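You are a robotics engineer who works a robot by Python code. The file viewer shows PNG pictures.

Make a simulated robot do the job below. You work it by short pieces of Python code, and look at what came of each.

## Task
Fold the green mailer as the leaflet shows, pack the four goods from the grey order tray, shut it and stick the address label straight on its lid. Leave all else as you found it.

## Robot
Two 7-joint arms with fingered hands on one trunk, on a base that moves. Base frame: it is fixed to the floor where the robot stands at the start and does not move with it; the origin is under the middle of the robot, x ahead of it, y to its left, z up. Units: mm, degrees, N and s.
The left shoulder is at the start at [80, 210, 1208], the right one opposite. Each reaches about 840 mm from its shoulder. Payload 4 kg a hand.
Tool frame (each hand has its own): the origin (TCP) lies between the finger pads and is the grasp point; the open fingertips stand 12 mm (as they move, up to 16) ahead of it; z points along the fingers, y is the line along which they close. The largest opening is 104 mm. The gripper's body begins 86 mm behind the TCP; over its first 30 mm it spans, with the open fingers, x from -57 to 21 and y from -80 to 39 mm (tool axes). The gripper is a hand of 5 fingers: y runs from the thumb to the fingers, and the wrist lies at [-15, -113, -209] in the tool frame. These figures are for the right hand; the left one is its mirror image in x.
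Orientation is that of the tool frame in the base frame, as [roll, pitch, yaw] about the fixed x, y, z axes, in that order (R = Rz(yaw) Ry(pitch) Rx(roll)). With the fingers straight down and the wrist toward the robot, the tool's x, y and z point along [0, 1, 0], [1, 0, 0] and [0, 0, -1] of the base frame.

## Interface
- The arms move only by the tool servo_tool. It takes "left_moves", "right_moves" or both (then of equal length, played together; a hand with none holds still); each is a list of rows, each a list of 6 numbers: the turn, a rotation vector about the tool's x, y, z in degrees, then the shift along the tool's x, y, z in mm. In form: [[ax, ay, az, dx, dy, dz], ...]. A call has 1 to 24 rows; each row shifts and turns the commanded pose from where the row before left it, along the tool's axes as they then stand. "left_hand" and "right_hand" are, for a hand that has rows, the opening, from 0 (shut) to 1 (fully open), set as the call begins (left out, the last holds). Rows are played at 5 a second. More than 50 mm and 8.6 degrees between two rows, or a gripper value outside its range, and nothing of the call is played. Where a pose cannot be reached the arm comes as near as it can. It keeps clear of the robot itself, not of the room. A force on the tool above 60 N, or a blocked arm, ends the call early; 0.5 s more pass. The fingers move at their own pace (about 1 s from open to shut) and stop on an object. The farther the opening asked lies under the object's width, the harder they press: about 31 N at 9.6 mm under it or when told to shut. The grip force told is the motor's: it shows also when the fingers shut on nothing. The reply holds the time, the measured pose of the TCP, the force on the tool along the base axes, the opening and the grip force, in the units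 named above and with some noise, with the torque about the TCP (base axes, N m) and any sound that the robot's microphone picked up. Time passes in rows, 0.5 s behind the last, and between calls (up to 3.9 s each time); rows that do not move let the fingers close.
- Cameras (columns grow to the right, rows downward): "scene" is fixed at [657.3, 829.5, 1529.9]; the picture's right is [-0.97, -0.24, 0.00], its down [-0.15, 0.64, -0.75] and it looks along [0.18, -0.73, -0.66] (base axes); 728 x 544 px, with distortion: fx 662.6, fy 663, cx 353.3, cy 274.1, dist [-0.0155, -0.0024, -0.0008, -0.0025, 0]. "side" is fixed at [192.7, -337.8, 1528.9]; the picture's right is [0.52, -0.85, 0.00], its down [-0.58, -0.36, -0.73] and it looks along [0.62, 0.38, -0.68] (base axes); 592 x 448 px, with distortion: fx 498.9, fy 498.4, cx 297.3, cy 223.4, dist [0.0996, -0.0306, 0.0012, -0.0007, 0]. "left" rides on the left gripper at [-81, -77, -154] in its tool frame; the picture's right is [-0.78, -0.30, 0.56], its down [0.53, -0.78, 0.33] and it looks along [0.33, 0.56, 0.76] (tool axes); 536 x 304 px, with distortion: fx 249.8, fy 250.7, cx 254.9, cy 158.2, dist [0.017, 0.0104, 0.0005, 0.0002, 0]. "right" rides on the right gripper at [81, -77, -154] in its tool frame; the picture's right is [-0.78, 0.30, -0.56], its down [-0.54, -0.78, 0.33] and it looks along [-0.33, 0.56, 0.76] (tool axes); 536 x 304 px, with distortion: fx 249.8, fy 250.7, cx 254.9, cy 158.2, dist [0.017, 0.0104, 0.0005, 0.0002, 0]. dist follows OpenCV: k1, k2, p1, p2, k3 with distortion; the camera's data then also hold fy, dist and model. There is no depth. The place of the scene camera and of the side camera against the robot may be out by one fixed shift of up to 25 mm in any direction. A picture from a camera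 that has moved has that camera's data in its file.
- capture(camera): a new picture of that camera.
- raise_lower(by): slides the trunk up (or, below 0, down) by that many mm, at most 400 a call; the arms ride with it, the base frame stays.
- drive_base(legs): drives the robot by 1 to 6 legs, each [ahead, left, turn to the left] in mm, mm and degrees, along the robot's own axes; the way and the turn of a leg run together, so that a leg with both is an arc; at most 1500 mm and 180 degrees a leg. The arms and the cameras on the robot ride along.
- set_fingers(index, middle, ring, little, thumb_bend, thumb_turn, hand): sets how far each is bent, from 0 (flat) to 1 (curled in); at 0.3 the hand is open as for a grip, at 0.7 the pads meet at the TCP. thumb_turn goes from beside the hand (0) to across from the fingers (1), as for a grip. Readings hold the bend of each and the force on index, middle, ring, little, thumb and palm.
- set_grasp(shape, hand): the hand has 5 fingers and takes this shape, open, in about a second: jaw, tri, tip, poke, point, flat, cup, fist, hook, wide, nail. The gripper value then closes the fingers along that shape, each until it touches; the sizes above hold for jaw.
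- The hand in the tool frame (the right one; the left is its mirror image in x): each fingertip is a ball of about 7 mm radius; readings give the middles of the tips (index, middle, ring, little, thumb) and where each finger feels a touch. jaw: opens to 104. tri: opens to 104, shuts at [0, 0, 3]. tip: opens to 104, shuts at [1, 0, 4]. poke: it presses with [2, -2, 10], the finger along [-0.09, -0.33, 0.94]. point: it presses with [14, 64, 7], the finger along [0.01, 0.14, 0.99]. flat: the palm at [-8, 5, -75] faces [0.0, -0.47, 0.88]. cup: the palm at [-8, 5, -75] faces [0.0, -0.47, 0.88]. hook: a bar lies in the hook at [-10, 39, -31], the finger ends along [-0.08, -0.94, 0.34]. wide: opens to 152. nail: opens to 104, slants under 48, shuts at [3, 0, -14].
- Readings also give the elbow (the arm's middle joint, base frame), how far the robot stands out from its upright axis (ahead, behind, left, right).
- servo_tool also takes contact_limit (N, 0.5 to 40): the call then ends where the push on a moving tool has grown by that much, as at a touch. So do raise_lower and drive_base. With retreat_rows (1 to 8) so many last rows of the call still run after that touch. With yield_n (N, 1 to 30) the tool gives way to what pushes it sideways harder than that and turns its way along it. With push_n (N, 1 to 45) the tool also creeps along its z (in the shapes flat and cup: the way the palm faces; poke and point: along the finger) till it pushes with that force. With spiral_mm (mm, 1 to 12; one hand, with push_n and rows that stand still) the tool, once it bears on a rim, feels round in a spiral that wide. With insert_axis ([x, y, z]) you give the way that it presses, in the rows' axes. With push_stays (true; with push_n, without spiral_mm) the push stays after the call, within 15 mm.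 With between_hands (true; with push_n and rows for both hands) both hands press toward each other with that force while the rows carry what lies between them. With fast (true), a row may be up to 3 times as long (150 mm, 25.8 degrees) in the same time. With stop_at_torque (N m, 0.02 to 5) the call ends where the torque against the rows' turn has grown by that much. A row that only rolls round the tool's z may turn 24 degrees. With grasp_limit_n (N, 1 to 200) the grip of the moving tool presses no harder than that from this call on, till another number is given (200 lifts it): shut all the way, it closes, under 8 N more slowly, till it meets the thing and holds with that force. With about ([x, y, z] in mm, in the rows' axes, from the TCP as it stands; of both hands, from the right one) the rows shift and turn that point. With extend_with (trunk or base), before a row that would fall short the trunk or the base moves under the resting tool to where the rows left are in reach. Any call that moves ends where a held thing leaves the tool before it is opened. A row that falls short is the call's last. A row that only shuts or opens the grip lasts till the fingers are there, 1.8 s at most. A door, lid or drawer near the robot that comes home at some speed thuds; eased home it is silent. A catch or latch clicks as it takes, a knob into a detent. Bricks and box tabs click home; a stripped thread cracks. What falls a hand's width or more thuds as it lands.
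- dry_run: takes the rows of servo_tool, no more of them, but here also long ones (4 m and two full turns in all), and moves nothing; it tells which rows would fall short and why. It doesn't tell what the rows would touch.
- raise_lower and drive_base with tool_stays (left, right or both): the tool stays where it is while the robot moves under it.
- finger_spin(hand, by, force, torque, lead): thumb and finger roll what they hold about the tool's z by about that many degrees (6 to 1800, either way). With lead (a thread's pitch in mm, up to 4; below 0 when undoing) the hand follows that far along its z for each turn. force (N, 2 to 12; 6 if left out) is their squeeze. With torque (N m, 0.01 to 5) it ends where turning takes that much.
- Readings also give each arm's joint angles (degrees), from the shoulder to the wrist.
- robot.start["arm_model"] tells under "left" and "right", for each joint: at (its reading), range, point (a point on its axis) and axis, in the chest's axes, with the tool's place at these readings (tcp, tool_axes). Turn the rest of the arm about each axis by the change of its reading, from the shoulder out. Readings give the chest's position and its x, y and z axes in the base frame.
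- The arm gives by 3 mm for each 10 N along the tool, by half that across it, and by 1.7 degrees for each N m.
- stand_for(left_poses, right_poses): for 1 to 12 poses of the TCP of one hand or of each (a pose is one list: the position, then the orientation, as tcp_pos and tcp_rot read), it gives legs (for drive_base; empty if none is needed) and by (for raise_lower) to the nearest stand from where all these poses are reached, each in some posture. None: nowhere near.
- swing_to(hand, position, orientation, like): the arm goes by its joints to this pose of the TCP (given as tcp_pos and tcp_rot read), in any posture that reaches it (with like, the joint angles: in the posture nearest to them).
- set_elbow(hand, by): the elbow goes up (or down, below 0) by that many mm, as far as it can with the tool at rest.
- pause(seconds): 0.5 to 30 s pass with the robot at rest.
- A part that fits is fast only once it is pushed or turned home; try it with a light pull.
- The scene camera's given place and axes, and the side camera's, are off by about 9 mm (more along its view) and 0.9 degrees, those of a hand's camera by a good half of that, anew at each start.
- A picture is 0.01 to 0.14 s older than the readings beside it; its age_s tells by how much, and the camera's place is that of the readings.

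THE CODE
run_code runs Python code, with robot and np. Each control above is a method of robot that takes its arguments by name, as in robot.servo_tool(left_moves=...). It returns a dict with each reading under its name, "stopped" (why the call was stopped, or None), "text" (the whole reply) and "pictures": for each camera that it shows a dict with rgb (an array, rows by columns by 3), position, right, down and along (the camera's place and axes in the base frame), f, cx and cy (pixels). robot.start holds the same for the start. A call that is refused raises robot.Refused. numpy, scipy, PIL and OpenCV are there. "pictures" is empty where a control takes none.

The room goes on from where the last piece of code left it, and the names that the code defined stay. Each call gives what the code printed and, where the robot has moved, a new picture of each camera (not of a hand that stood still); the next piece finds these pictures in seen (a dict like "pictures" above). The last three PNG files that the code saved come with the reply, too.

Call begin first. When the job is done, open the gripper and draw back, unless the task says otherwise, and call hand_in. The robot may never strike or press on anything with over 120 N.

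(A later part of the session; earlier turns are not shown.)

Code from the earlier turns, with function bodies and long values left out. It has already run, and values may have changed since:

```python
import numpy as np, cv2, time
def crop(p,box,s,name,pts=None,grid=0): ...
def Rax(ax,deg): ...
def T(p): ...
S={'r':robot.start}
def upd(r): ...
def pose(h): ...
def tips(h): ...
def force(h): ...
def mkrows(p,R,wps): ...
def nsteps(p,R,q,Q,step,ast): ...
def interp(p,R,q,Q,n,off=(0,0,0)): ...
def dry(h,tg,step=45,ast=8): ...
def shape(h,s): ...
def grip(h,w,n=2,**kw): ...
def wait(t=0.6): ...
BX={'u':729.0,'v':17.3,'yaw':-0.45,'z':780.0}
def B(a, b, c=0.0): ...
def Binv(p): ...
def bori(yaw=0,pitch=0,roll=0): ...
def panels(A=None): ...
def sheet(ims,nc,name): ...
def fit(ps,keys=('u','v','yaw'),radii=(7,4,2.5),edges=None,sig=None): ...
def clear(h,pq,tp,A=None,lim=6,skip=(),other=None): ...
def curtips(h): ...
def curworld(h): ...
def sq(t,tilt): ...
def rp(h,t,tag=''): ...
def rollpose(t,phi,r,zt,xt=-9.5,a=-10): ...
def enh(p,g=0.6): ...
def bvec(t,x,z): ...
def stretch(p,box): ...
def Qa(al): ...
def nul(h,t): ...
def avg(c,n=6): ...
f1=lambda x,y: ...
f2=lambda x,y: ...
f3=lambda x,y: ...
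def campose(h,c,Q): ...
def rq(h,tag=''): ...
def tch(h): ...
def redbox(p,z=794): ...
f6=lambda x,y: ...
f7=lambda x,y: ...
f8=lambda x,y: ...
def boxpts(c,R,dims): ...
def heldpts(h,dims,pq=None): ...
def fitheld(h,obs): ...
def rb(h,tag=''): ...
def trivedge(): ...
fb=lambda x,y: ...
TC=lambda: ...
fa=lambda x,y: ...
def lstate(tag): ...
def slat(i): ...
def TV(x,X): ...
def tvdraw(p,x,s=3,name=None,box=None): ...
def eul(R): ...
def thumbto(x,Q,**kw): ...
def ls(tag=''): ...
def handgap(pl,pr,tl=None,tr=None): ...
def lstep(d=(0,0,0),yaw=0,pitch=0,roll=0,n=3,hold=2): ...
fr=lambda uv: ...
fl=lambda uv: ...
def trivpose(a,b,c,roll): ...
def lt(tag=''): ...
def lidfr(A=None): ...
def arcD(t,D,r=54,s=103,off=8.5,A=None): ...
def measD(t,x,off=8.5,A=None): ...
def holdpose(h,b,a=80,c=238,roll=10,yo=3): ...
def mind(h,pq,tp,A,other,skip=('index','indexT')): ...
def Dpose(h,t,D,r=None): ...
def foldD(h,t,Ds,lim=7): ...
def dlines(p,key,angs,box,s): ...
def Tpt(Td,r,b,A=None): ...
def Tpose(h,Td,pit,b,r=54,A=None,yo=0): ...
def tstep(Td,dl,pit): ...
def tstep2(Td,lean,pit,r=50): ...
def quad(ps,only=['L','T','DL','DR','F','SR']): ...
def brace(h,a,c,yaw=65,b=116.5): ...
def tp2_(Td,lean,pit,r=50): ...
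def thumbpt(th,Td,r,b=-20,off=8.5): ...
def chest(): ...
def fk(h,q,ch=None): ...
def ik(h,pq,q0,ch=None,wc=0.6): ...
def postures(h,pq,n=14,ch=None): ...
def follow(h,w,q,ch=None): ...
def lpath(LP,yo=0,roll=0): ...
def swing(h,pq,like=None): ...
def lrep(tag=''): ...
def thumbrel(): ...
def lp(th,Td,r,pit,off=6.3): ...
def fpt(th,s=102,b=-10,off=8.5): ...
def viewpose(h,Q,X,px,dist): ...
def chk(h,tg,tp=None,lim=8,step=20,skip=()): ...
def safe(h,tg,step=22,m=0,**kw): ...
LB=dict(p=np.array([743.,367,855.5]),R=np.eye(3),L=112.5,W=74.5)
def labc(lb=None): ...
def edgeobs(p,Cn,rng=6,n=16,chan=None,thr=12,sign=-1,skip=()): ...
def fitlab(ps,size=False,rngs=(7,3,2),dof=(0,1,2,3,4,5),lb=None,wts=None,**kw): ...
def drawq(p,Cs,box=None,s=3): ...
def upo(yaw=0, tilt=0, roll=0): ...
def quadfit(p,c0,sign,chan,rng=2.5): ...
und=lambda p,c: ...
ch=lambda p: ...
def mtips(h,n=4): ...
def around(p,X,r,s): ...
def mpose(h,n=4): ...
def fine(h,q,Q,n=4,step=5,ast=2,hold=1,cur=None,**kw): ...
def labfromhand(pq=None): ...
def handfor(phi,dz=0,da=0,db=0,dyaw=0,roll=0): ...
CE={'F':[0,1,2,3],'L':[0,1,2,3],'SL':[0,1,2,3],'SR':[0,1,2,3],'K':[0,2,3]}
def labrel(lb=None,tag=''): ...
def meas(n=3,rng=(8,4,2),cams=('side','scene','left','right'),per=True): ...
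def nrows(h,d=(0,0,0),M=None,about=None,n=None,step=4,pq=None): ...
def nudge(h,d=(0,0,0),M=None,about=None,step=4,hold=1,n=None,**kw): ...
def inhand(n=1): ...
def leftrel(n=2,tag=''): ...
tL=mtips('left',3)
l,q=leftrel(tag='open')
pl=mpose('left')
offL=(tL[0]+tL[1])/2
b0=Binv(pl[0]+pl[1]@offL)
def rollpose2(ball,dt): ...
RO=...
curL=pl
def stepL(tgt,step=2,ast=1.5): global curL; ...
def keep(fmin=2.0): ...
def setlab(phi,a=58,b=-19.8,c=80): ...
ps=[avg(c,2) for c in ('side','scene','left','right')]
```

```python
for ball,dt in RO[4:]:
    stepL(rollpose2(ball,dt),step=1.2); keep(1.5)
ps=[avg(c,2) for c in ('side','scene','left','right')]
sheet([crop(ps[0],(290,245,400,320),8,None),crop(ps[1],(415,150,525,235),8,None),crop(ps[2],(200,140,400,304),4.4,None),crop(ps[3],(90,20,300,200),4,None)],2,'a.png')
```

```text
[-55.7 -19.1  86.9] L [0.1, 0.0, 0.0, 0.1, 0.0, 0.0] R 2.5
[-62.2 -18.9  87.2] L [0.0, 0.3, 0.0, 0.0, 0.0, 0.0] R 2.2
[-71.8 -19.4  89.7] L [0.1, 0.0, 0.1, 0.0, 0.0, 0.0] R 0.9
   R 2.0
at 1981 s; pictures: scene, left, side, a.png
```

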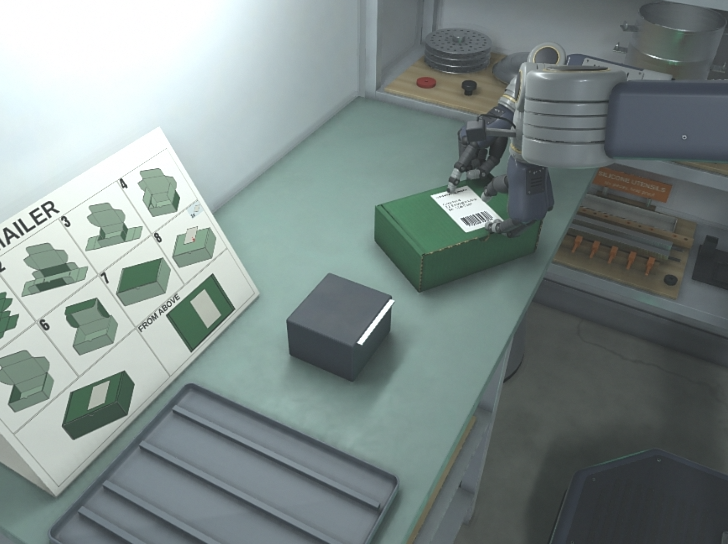

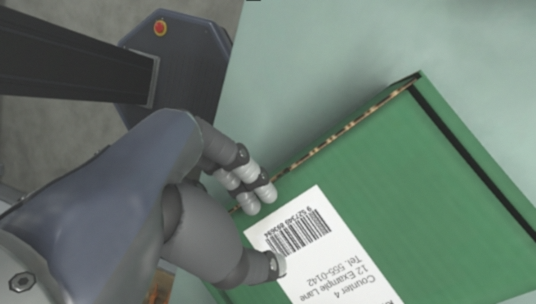

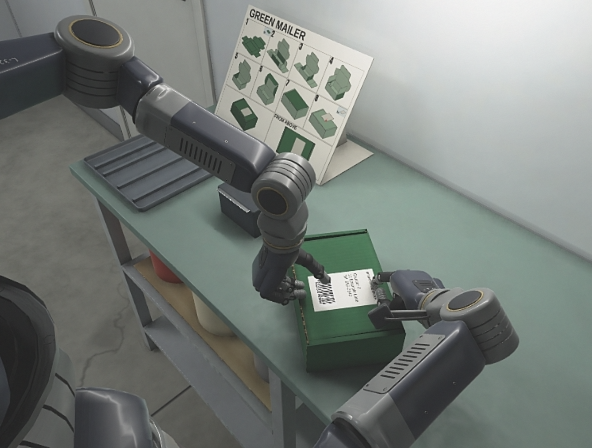

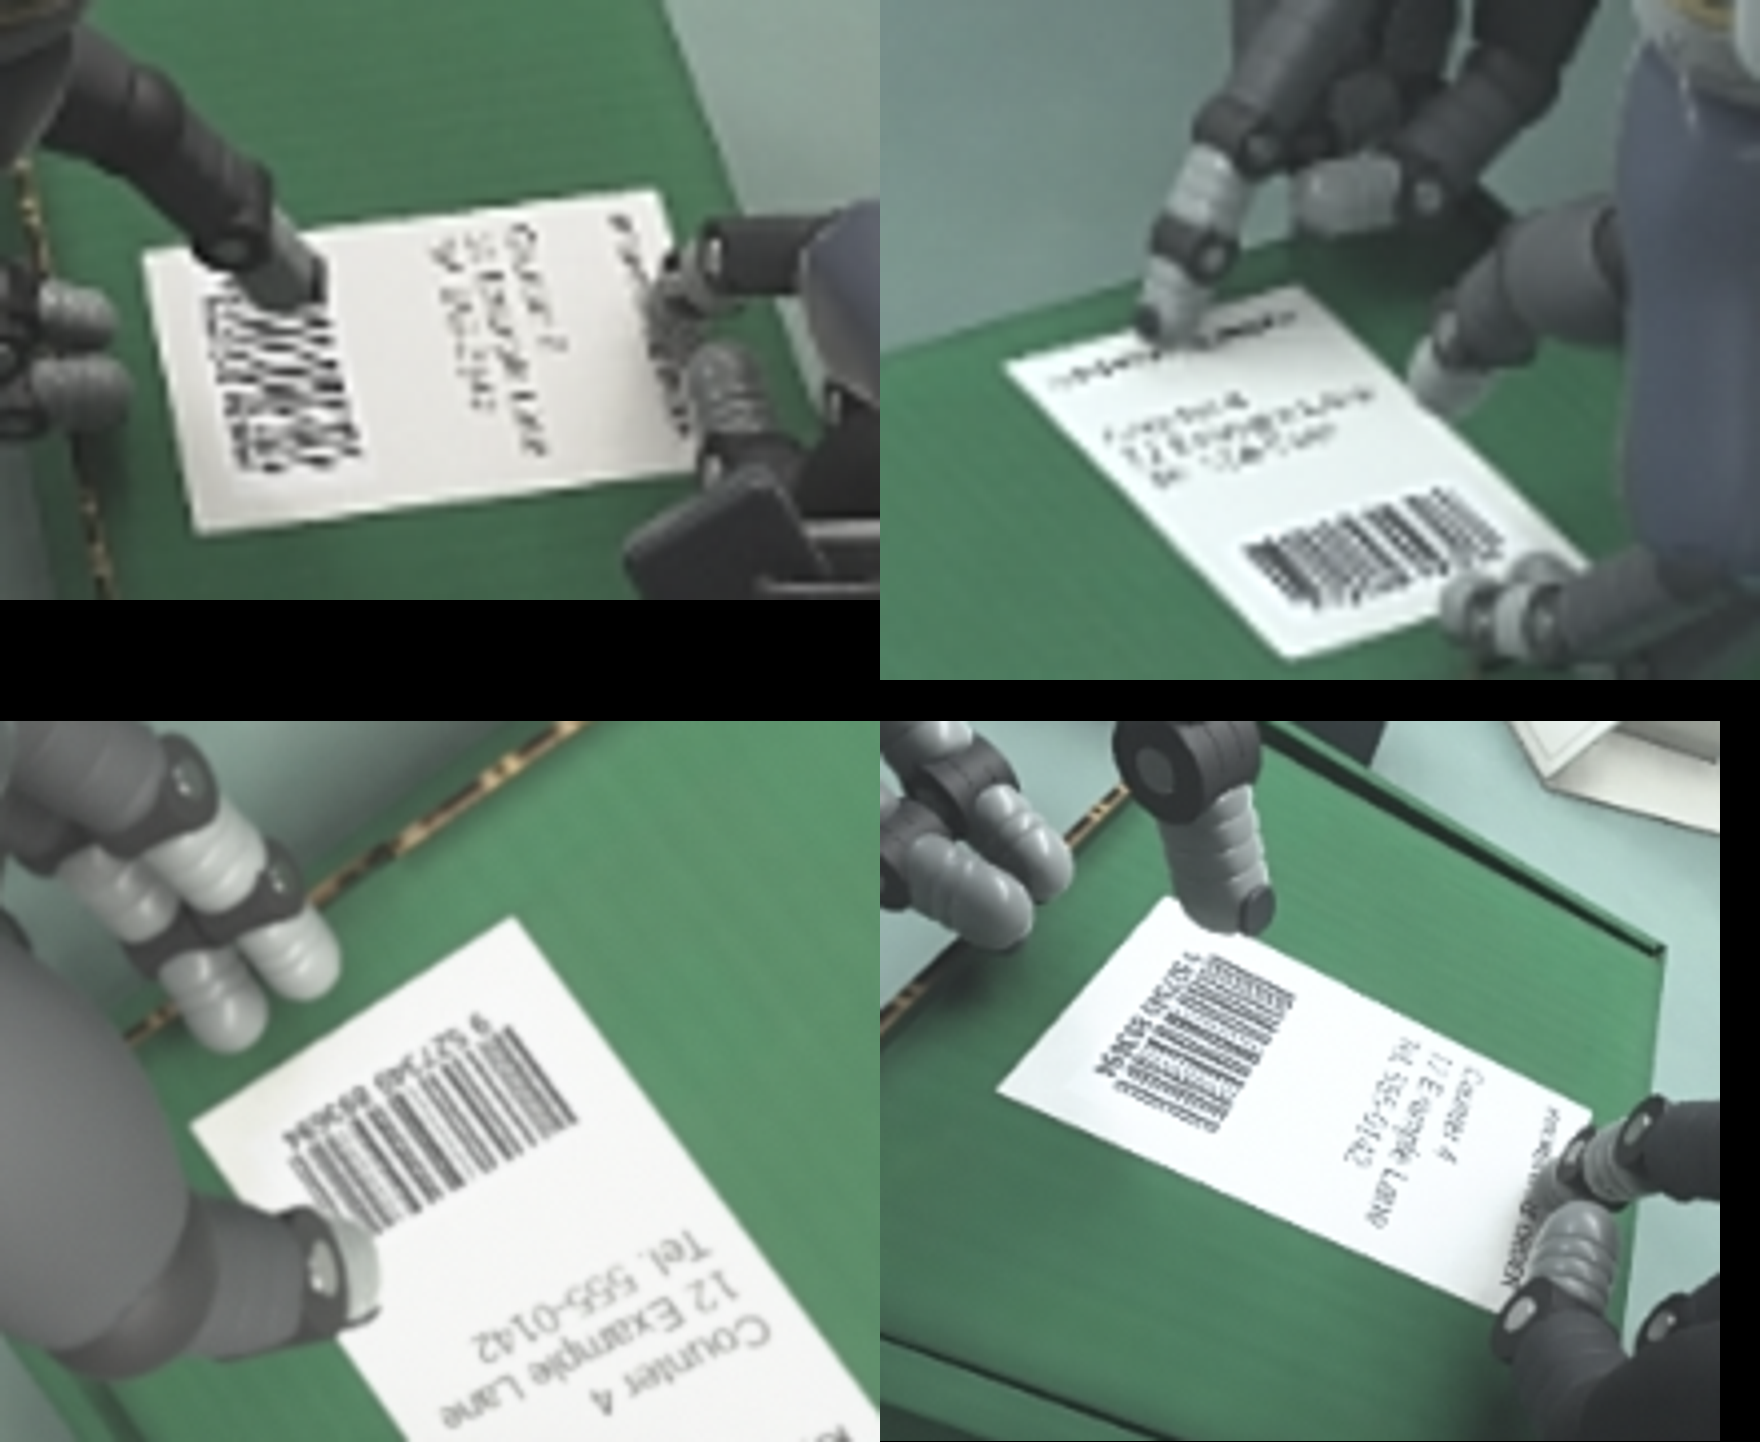

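```python
nudge('left',(-25,0,30),step=6)
nudge('left',(-20,-10,70),Rax('y',-8),step=12,hold=2)
print(S['r']['right_finger forces'])
setlab(-0.7,c=78)
ps=meas(rng=(6,3,2))
sheet([drawq(q,[labc(),panels()['L']]) for q in ps],2,'a.png')
```

```text
[3.6, 0.1, 0.0, 0.0, 0.0, 0.0]
fit {'u': 711.9, 'v': 69.2, 'yaw': -34.9} n [183] med 0.43
lab [702.7  51.2 857.3] rpy [ -0.   -0.7 -35.3] size 114.2 75.7 n [50] med 0.1
   side far mid [ 59.8 -20.5  78. ] edge yaw -0.45 dz(l-r) 0.0 phi -0.7 near [-54.4 -19.6  76.6]
fit {'u': 712.4, 'v': 67.6, 'yaw': -34.9} n [177] med 0.34
lab [701.5  51.1 860.3] rpy [  0.1  -0.9 -36. ] size 114.2 75.7 n [62] med 0.03
   left far mid [ 57.6 -20.9  81.2] edge yaw -1.09 dz(l-r) 0.2 phi -0.9 near [-56.6 -18.7  79.4]
fit {'u': 714.3, 'v': 67.5, 'yaw': -34.7} n [136] med 0.42
lab [706.   59.3 849.4] rpy [  2.8  -2.7 -36.9] size 114.2 75.7 n [58] med 0.08
   right far mid [ 54.8 -13.7  72.1] edge yaw -2.02 dz(l-r) 3.7 phi -2.7 near [-59.2  -9.4  66.8]
fit {'u': 713.3, 'v': 67.4, 'yaw': -34.6} n [184, 239, 179, 137] med 0.57
lab [703.7  51.3 856.7] rpy [  0.2  -2.  -35.9] size 114.2 75.7 n [50, 61, 46, 50] med 0.18
ALL far mid [ 58.3 -20.   78.7] edge yaw -1.31 dz(l-r) 0.2 phi -2.0 near [-55.8 -17.3  74.8]
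at 1985 s; pictures: scene, left, side, a.png
```

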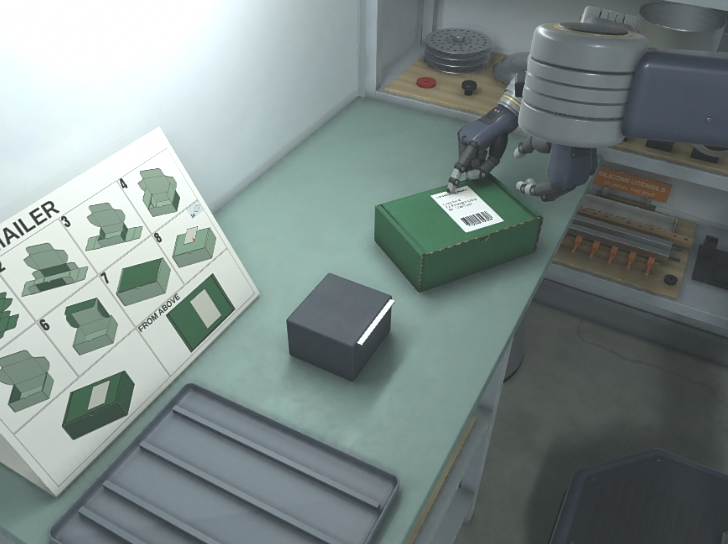

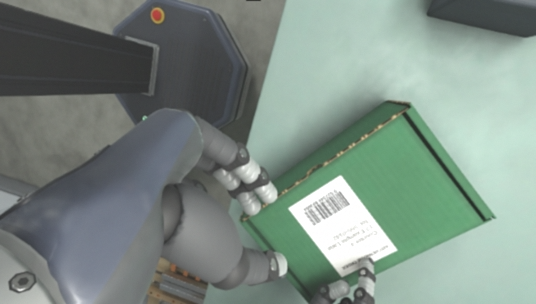

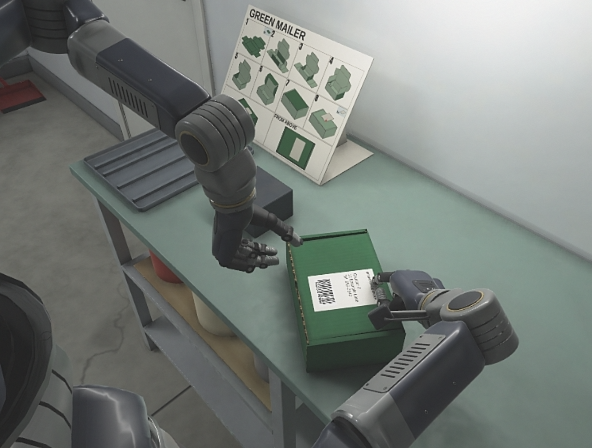

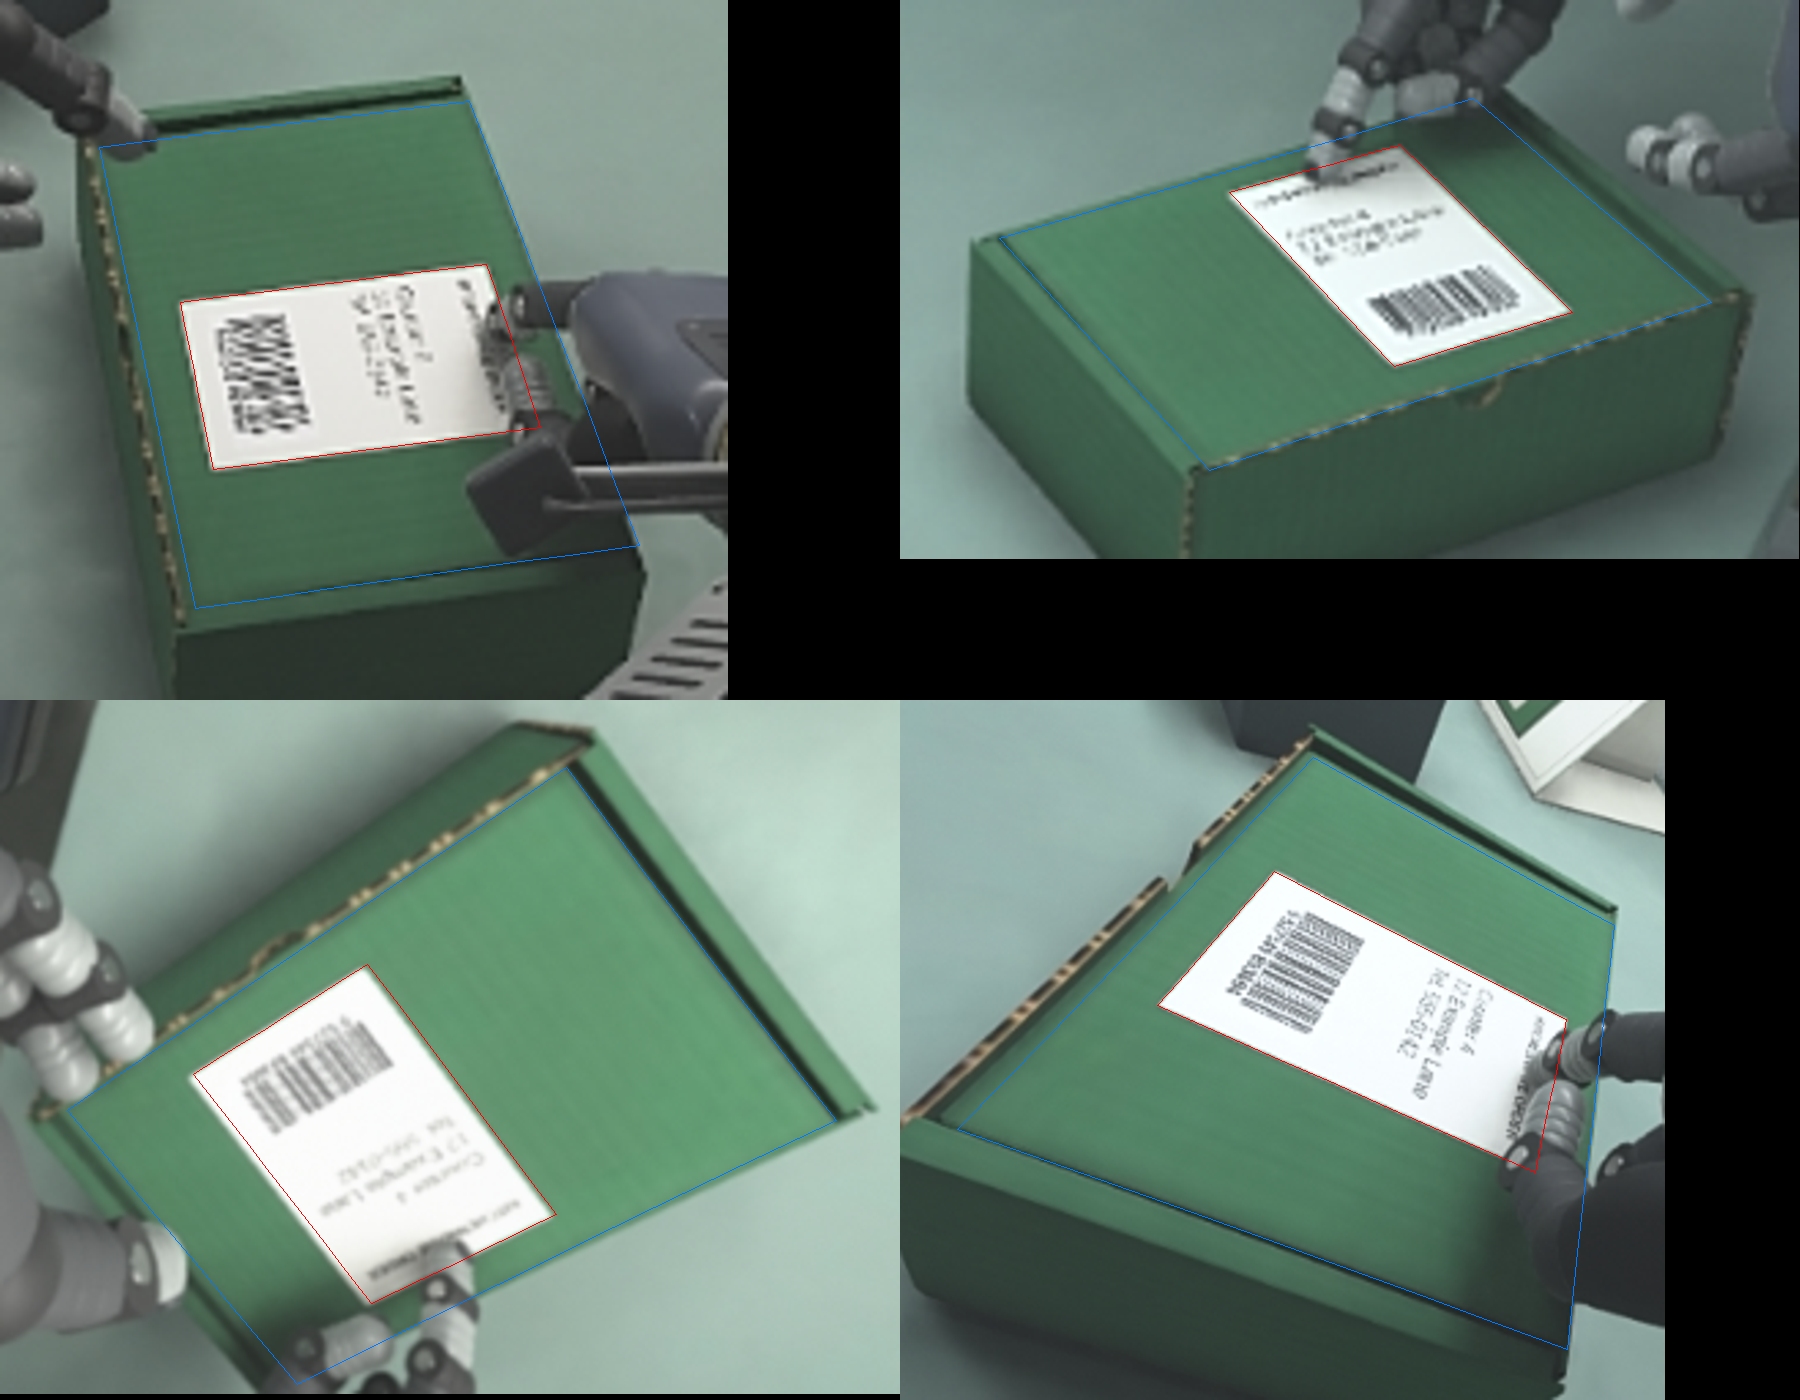

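```python
BX.update(u=712.6,v=68.2,yaw=-34.9)
safe('left',[(np.array([600,260,1010.]),upo(-25,35))],m=5)
nudge('right',(0,0,8),step=2); nudge('right',(0,0,45),step=12)
ps0=[avg(c,3) for c in ('side','scene')]
shape('right','tri'); grip('right',0.36,3); print(curtips('right'))
QP=bori(90,-1.0,0)
def press(a,b=-20,N=12,Q=None):
    Q=QP if Q is None else Q
    safe('right',[(B(a,b,112),Q)],m=5,step=15); fine('right',B(a,b,94),Q,n=2,step=6)
    r=upd(robot.servo_tool(right_moves=[[0.]*6]*9,push_n=N)); f1=list(r['right_finger forces'])
    print((a,b),r['stopped'],Binv(pose('right')[0]),f1,force('right'),[ln for ln in r['text'].split('\n') if any(w in ln.lower() for w in ('sound','click','heard','microphone'))])
    nudge('right',(0,0,12),step=2.5); nudge('right',(0,0,15),step=8)
press(1,N=10)
ps=[avg(c,3) for c in ('side','scene')]
sheet([crop(q,(280,215,420,380),4.5,None) for q in (ps0[0],ps[0])]+[crop(q,(360,150,560,310),4,None) for q in (ps0[1],ps[1])],2,'a.png')
```

```text
{} every row is in reach
[[  7.8  25.1   4.1]
 [ -8.2  25.9   3.2]
 [-25.6  -6.5 -56.4]
 [-35.7  -7.4 -61.9]
 [  0.3 -26.    2.7]]
{} every row is in reach
(1, -20) None [  1.2 -19.6  87.5] [0.0, 0.1, 0.0, 0.1, 10.1, 0.0] [-1.4  0.3 10. ] []
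at 2001 s; pictures: scene, right, left, side, a.png
```

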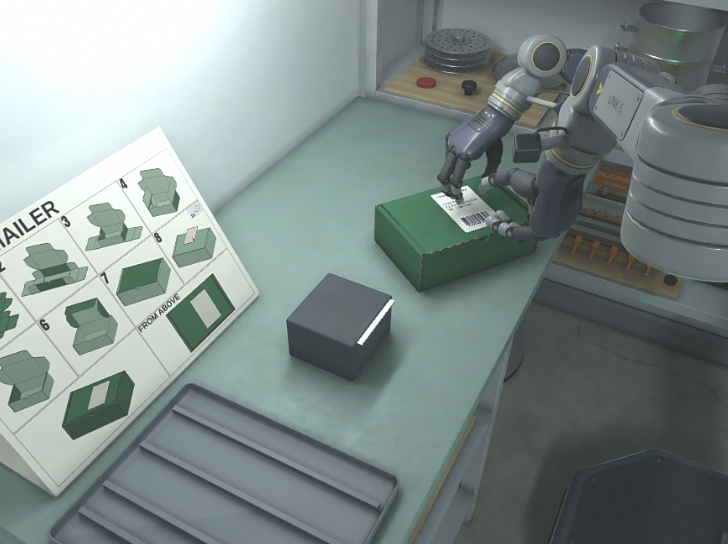

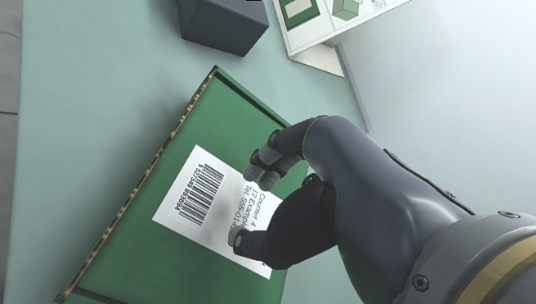

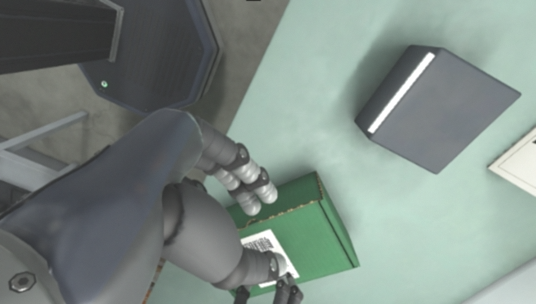

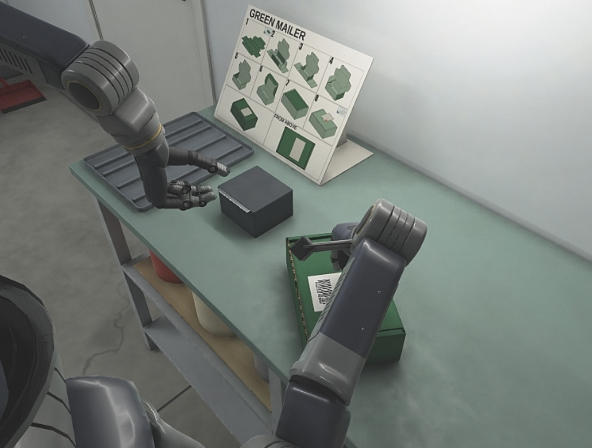

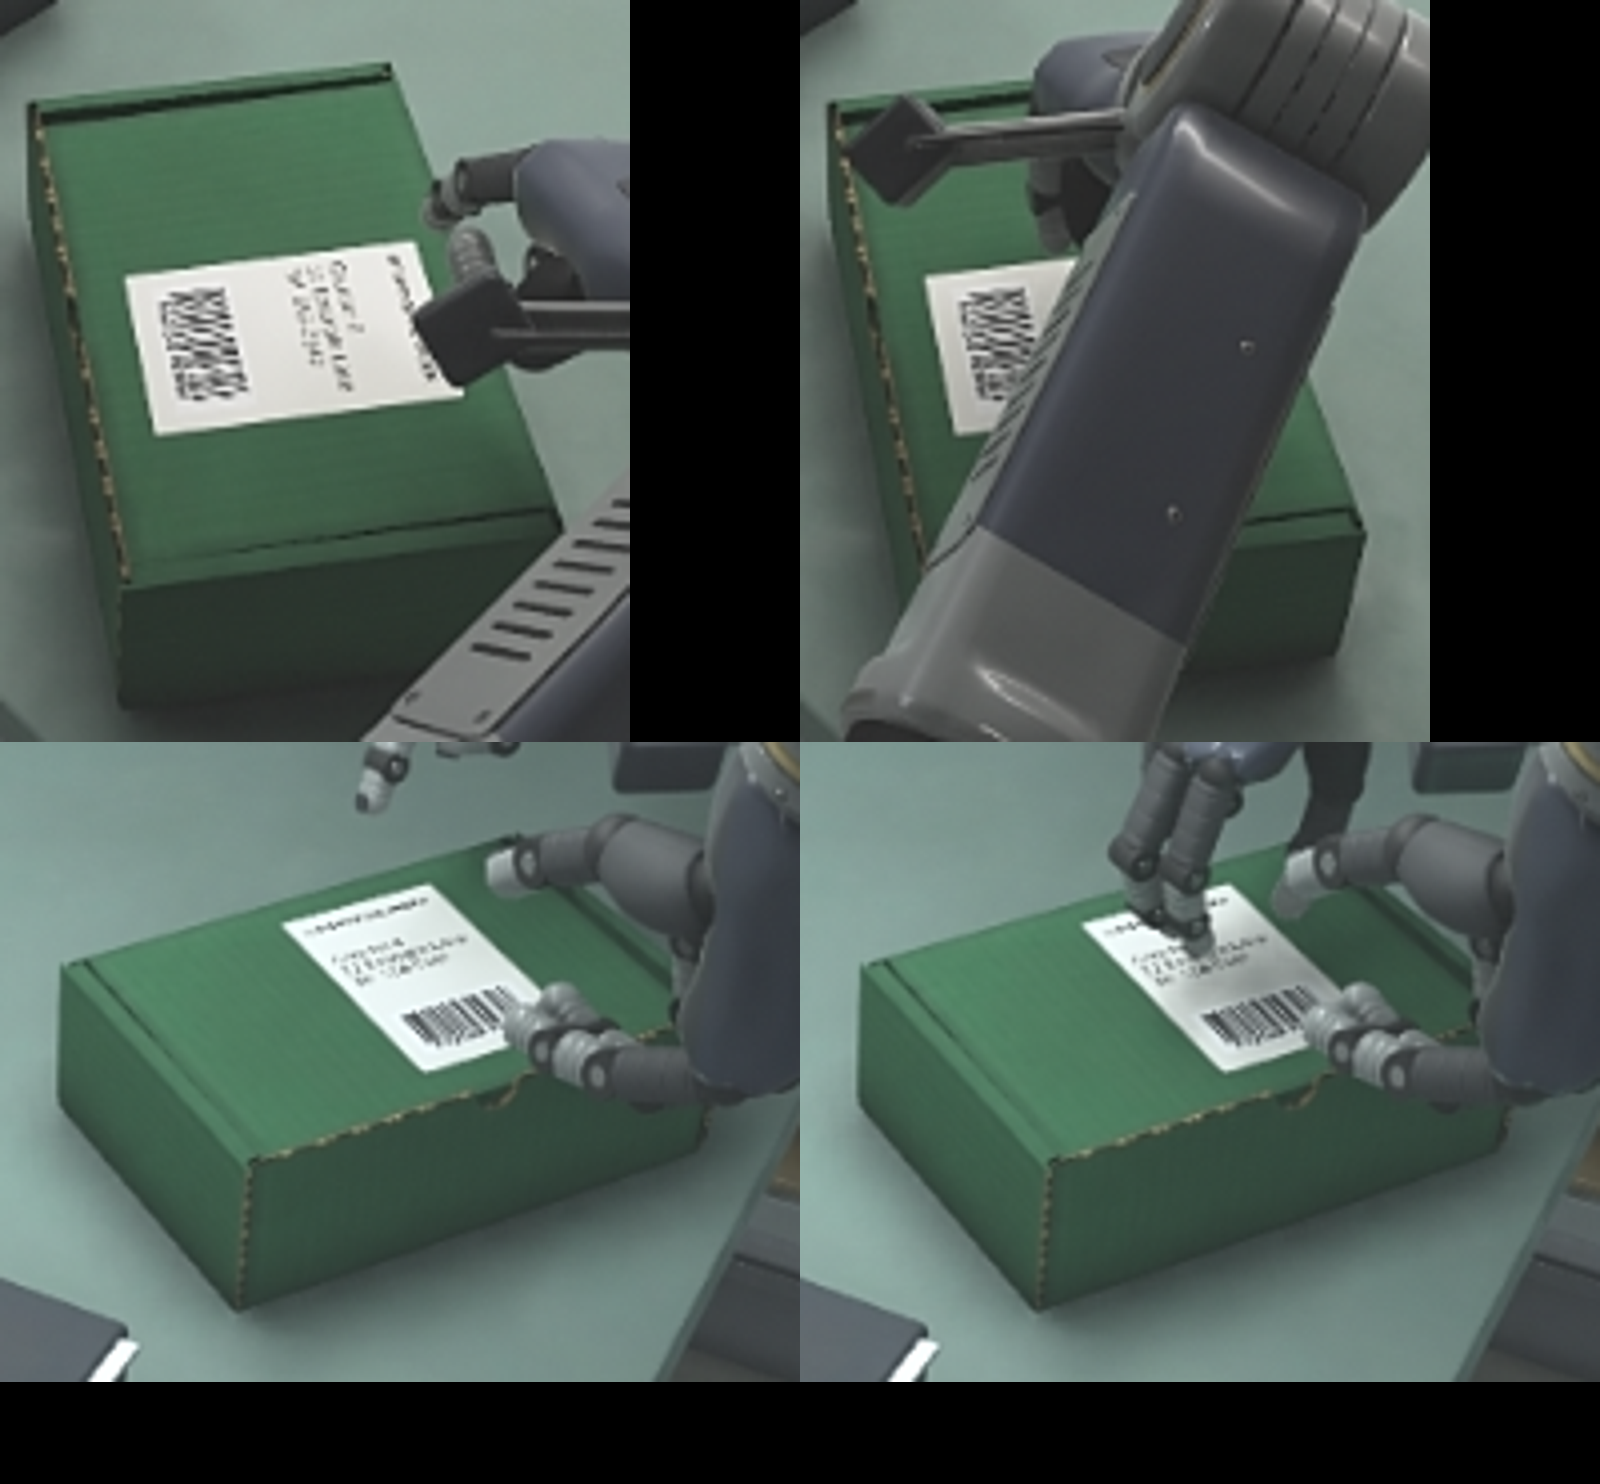

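```python
QP=bori(90,2.0,0)
press(1,N=14)
press(-42,N=14)
press(44,N=14)
ps=[avg(c,3) for c in ('side','scene','right')]
sheet([crop(ps[1],(360,150,560,310),4,None),crop(ps[2],(30,60,330,304),2.8,None)],2,'a.png')
```

```text
{} every row is in reach
(1, -20) None [  2.3 -19.3  88.2] [4.5, 10.1, 0.1, 0.0, 0.0, 0.1] [-1.4 -1.7 14.4] []
{} every row is in reach
(-42, -20) None [-42.1 -18.5  86.6] [4.5, 11.2, 0.0, 0.0, 0.0, 0.0] [-2.1  0.6 15.2] []
{} every row is in reach
(44, -20) None [ 44.6 -19.6  88.8] [6.8, 7.5, 0.0, 0.0, 0.5, 0.0] [-2.   0.7 14.6] []
at 2024 s; pictures: scene, right, side, a.png
```

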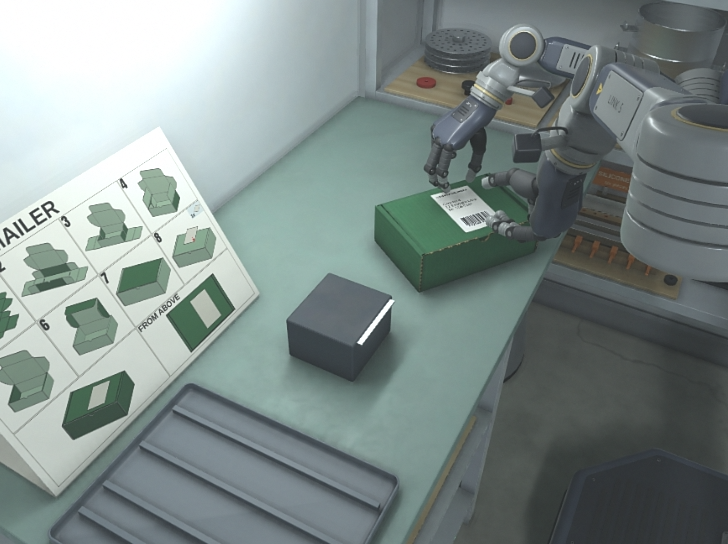

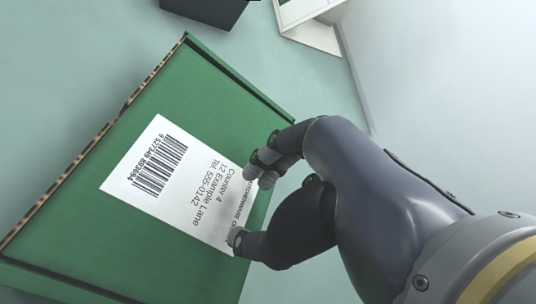

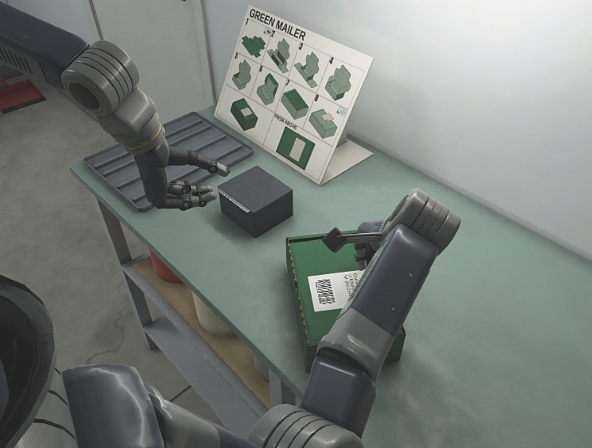

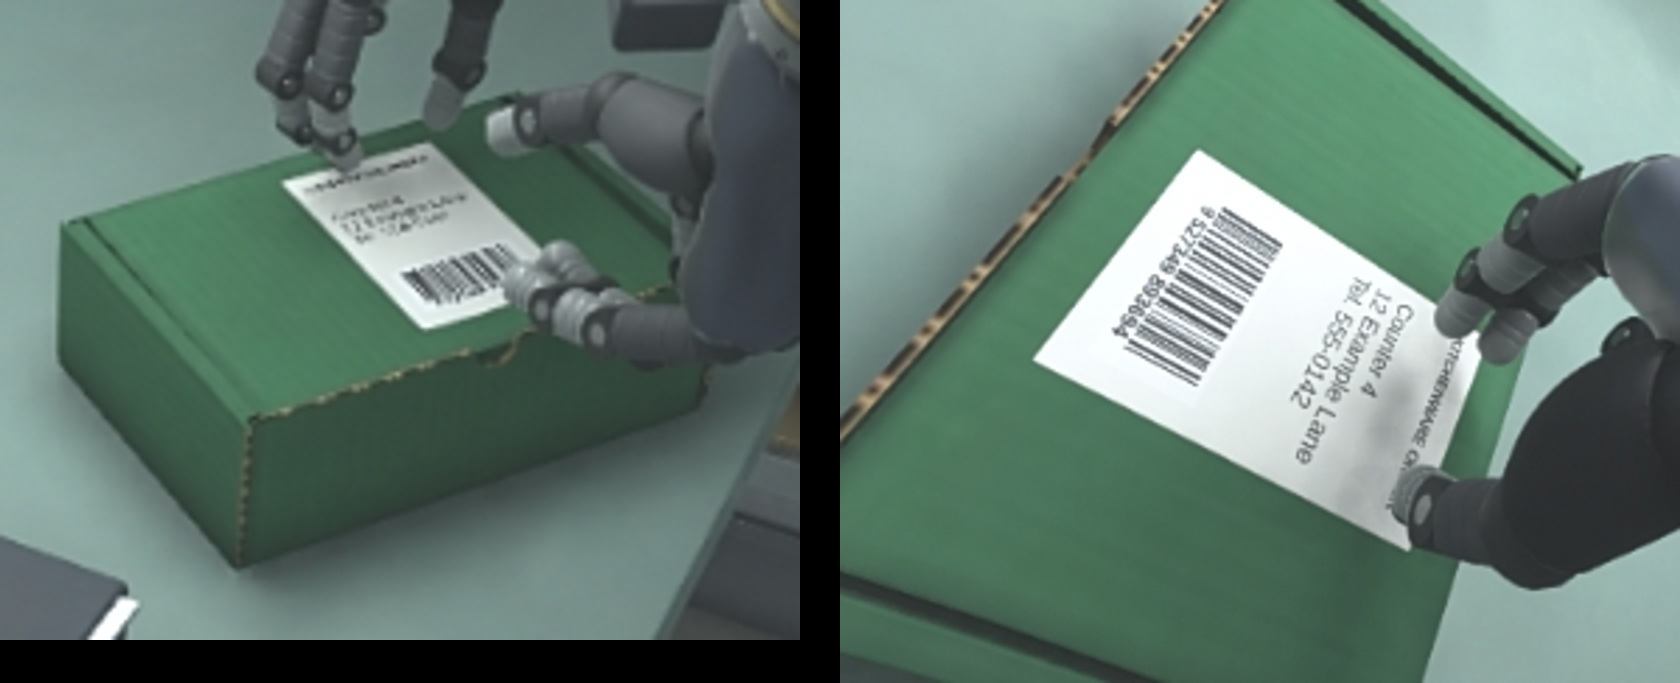

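```python
press(44,N=12,Q=bori(90,-1,0))
press(-42,N=12,Q=bori(90,-1,0))
for a in (-32,1,34): press(a,b=-46,N=14,Q=bori(90,3.5,0))
ps=[avg(c,3) for c in ('side','scene','right')]
sheet([crop(ps[1],(360,150,560,310),4,None),crop(ps[2],(30,60,330,304),2.8,None)],2,'a.png')
```

```text
{} every row is in reach
(44, -20) None [ 44.  -19.1  89.4] [0.1, 0.5, 0.1, 0.1, 12.0, 0.0] [-2.8 -1.7 13.4] []
{} every row is in reach
(-42, -20) None [-41.4 -19.   85.8] [0.0, 1.4, 0.0, 0.0, 11.5, 0.0] [-2.4  0.1 13.1] []
{} every row is in reach
(-32, -46) None [-31.8 -46.1  88.5] [8.6, 6.7, 0.1, 0.0, 0.0, 0.0] [-1.7 -0.2 15.5] []
{} every row is in reach
(1, -46) None [  1.  -43.9  88.1] [9.2, 5.8, 0.0, 0.0, 0.1, 0.0] [-1.6 -2.  13.9] []
{} every row is in reach
(34, -46) None [ 33.9 -45.9  89.1] [7.6, 6.7, 0.1, 0.0, 0.1, 0.0] [-3.8 -0.4 13.8] []
at 2063 s; pictures: scene, right, side, a.png
```

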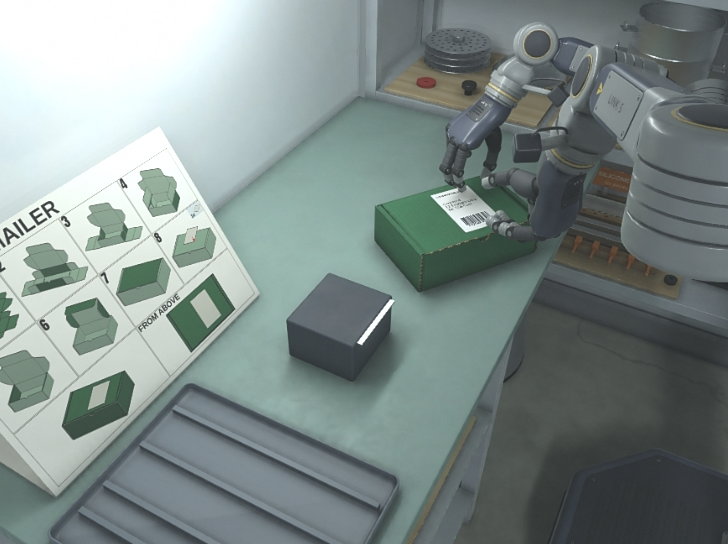

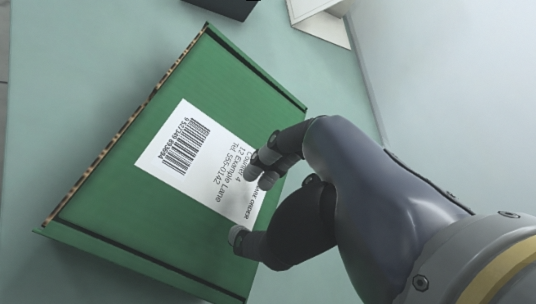

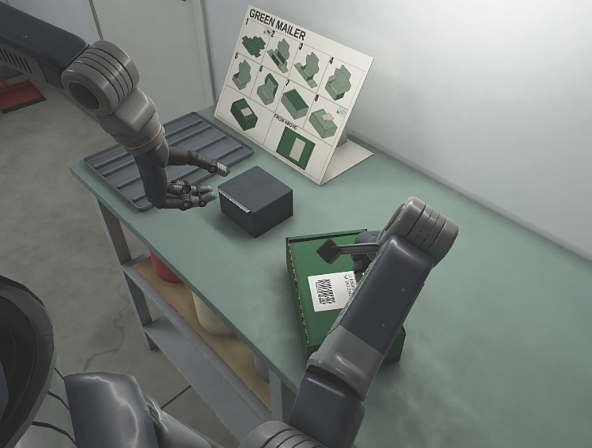

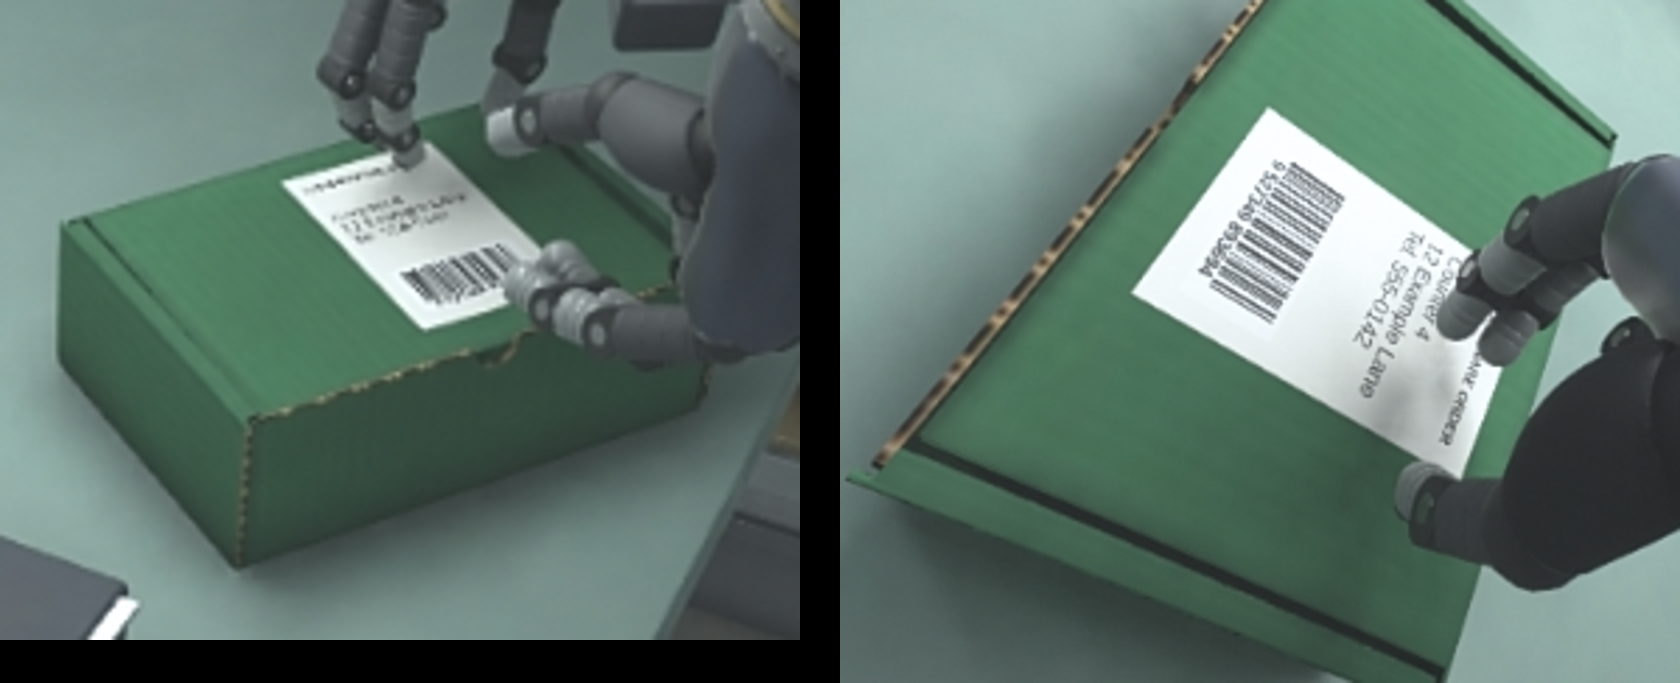

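```python
safe('left',[(np.array([560,360,1010.]),upo(-15,25))],m=5)
Qt=bori(90,5,0)
safe('right',[(B(1,-46,112),Qt)],m=5,step=15); fine('right',B(1,-46,95),Qt,n=3,step=5)
for i in range(16):
    nudge('right',(0,0,-0.6),hold=2); f=sum(S['r']['right_finger forces'][:2])
    if f>1.0: break
print(i,S['r']['right_finger forces'],Binv(pose('right')[0]))
def screl(q):
    import io,contextlib; B0=dict(BX)
    with contextlib.redirect_stdout(io.StringIO()):
        fit([q],edges=CE,radii=(4,3,2)); setlab(-1,c=78); l=dict(LB); fitlab([q],lb=l,rngs=(6,3,2),thr=15,dof=(0,1,5))
    print('box',round(BX['u'],1),round(BX['v'],1),round(BX['yaw'],1),end=' '); labrel(l); BX.update(B0)
q0=avg('scene',4); screl(q0)
nudge('right',(7,0,0.15),step=1,hold=2); print(S['r']['right_finger forces'])
q1=avg('scene',4); screl(q1)
sheet([crop(q,(410,170,550,260),6,None) for q in (q0,q1)],2,'a.png')
```

```text
{} every row is in reach
{} every row is in reach
9 [0.8, 2.5, 0.0, 0.1, 0.0, 0.0] [  1.1 -45.5  89.6]
box 714.6 65.8 -34.6  far mid [ 55.2 -19.   78. ] edge yaw -1.85 dz(l-r) 0.0 phi -1.0 near [-58.9 -15.3  76. ]
[0.4, 3.6, 0.1, 0.0, 0.1, 0.0]
box 714.5 65.9 -34.7  far mid [ 55.5 -19.   78. ] edge yaw -1.73 dz(l-r) 0.0 phi -1.0 near [-58.6 -15.6  76. ]
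at 2078 s; pictures: scene, right, left, side, a.png
```

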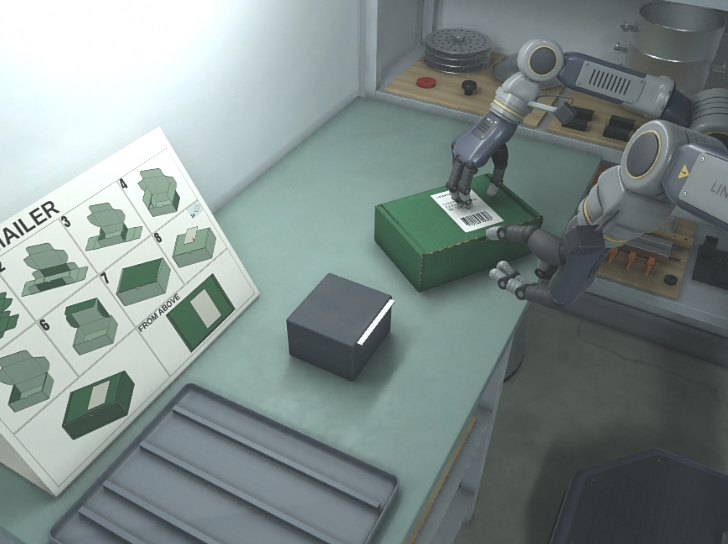

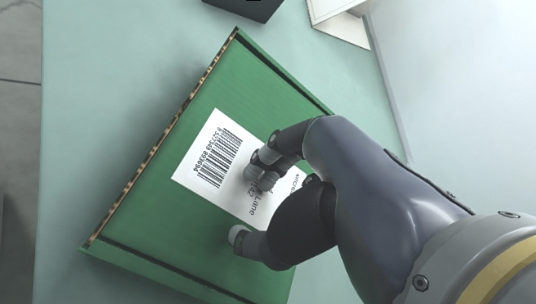

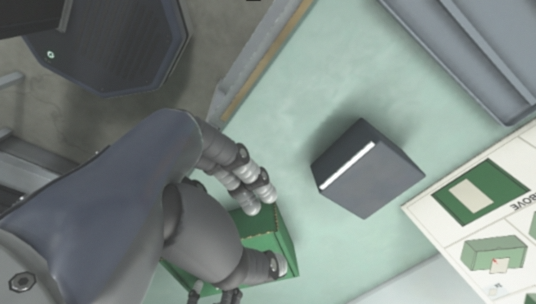

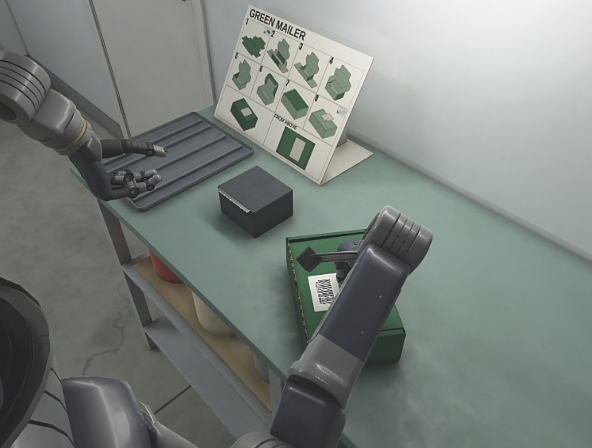

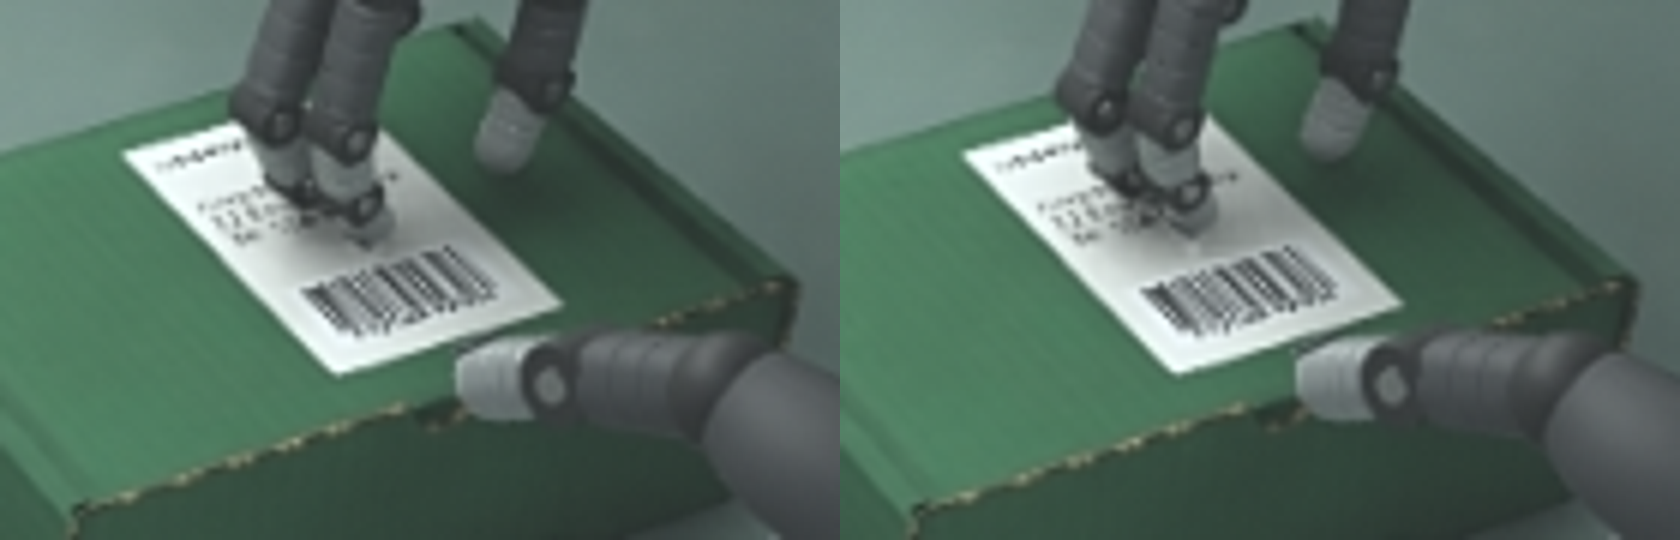

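```python
nudge('right',(10,0,0.3),step=1,hold=2); print(S['r']['right_finger forces'],S['r']['right_fingertips'][:2])
wait(2); print(T(S['r']['right_mean force'])@Rax('z',BX['yaw']))
q2=avg('scene',4); screl(q2)
sheet([crop(q,(410,170,550,260),6,None) for q in (q0,q2)],2,'a.png')
```

```text
[0.1, 4.1, 0.0, 0.0, 0.0, 0.0] [[7.8, 26.1, 3.8], [-9.2, 26.4, 3.6]]
[-1.3  0.3  3.5]
box 714.2 66.0 -34.9  far mid [ 55.9 -18.7  78. ] edge yaw -1.53 dz(l-r) 0.0 phi -1.0 near [-58.3 -15.7  76. ]
at 2083 s; pictures: scene, right, side, a.png
```

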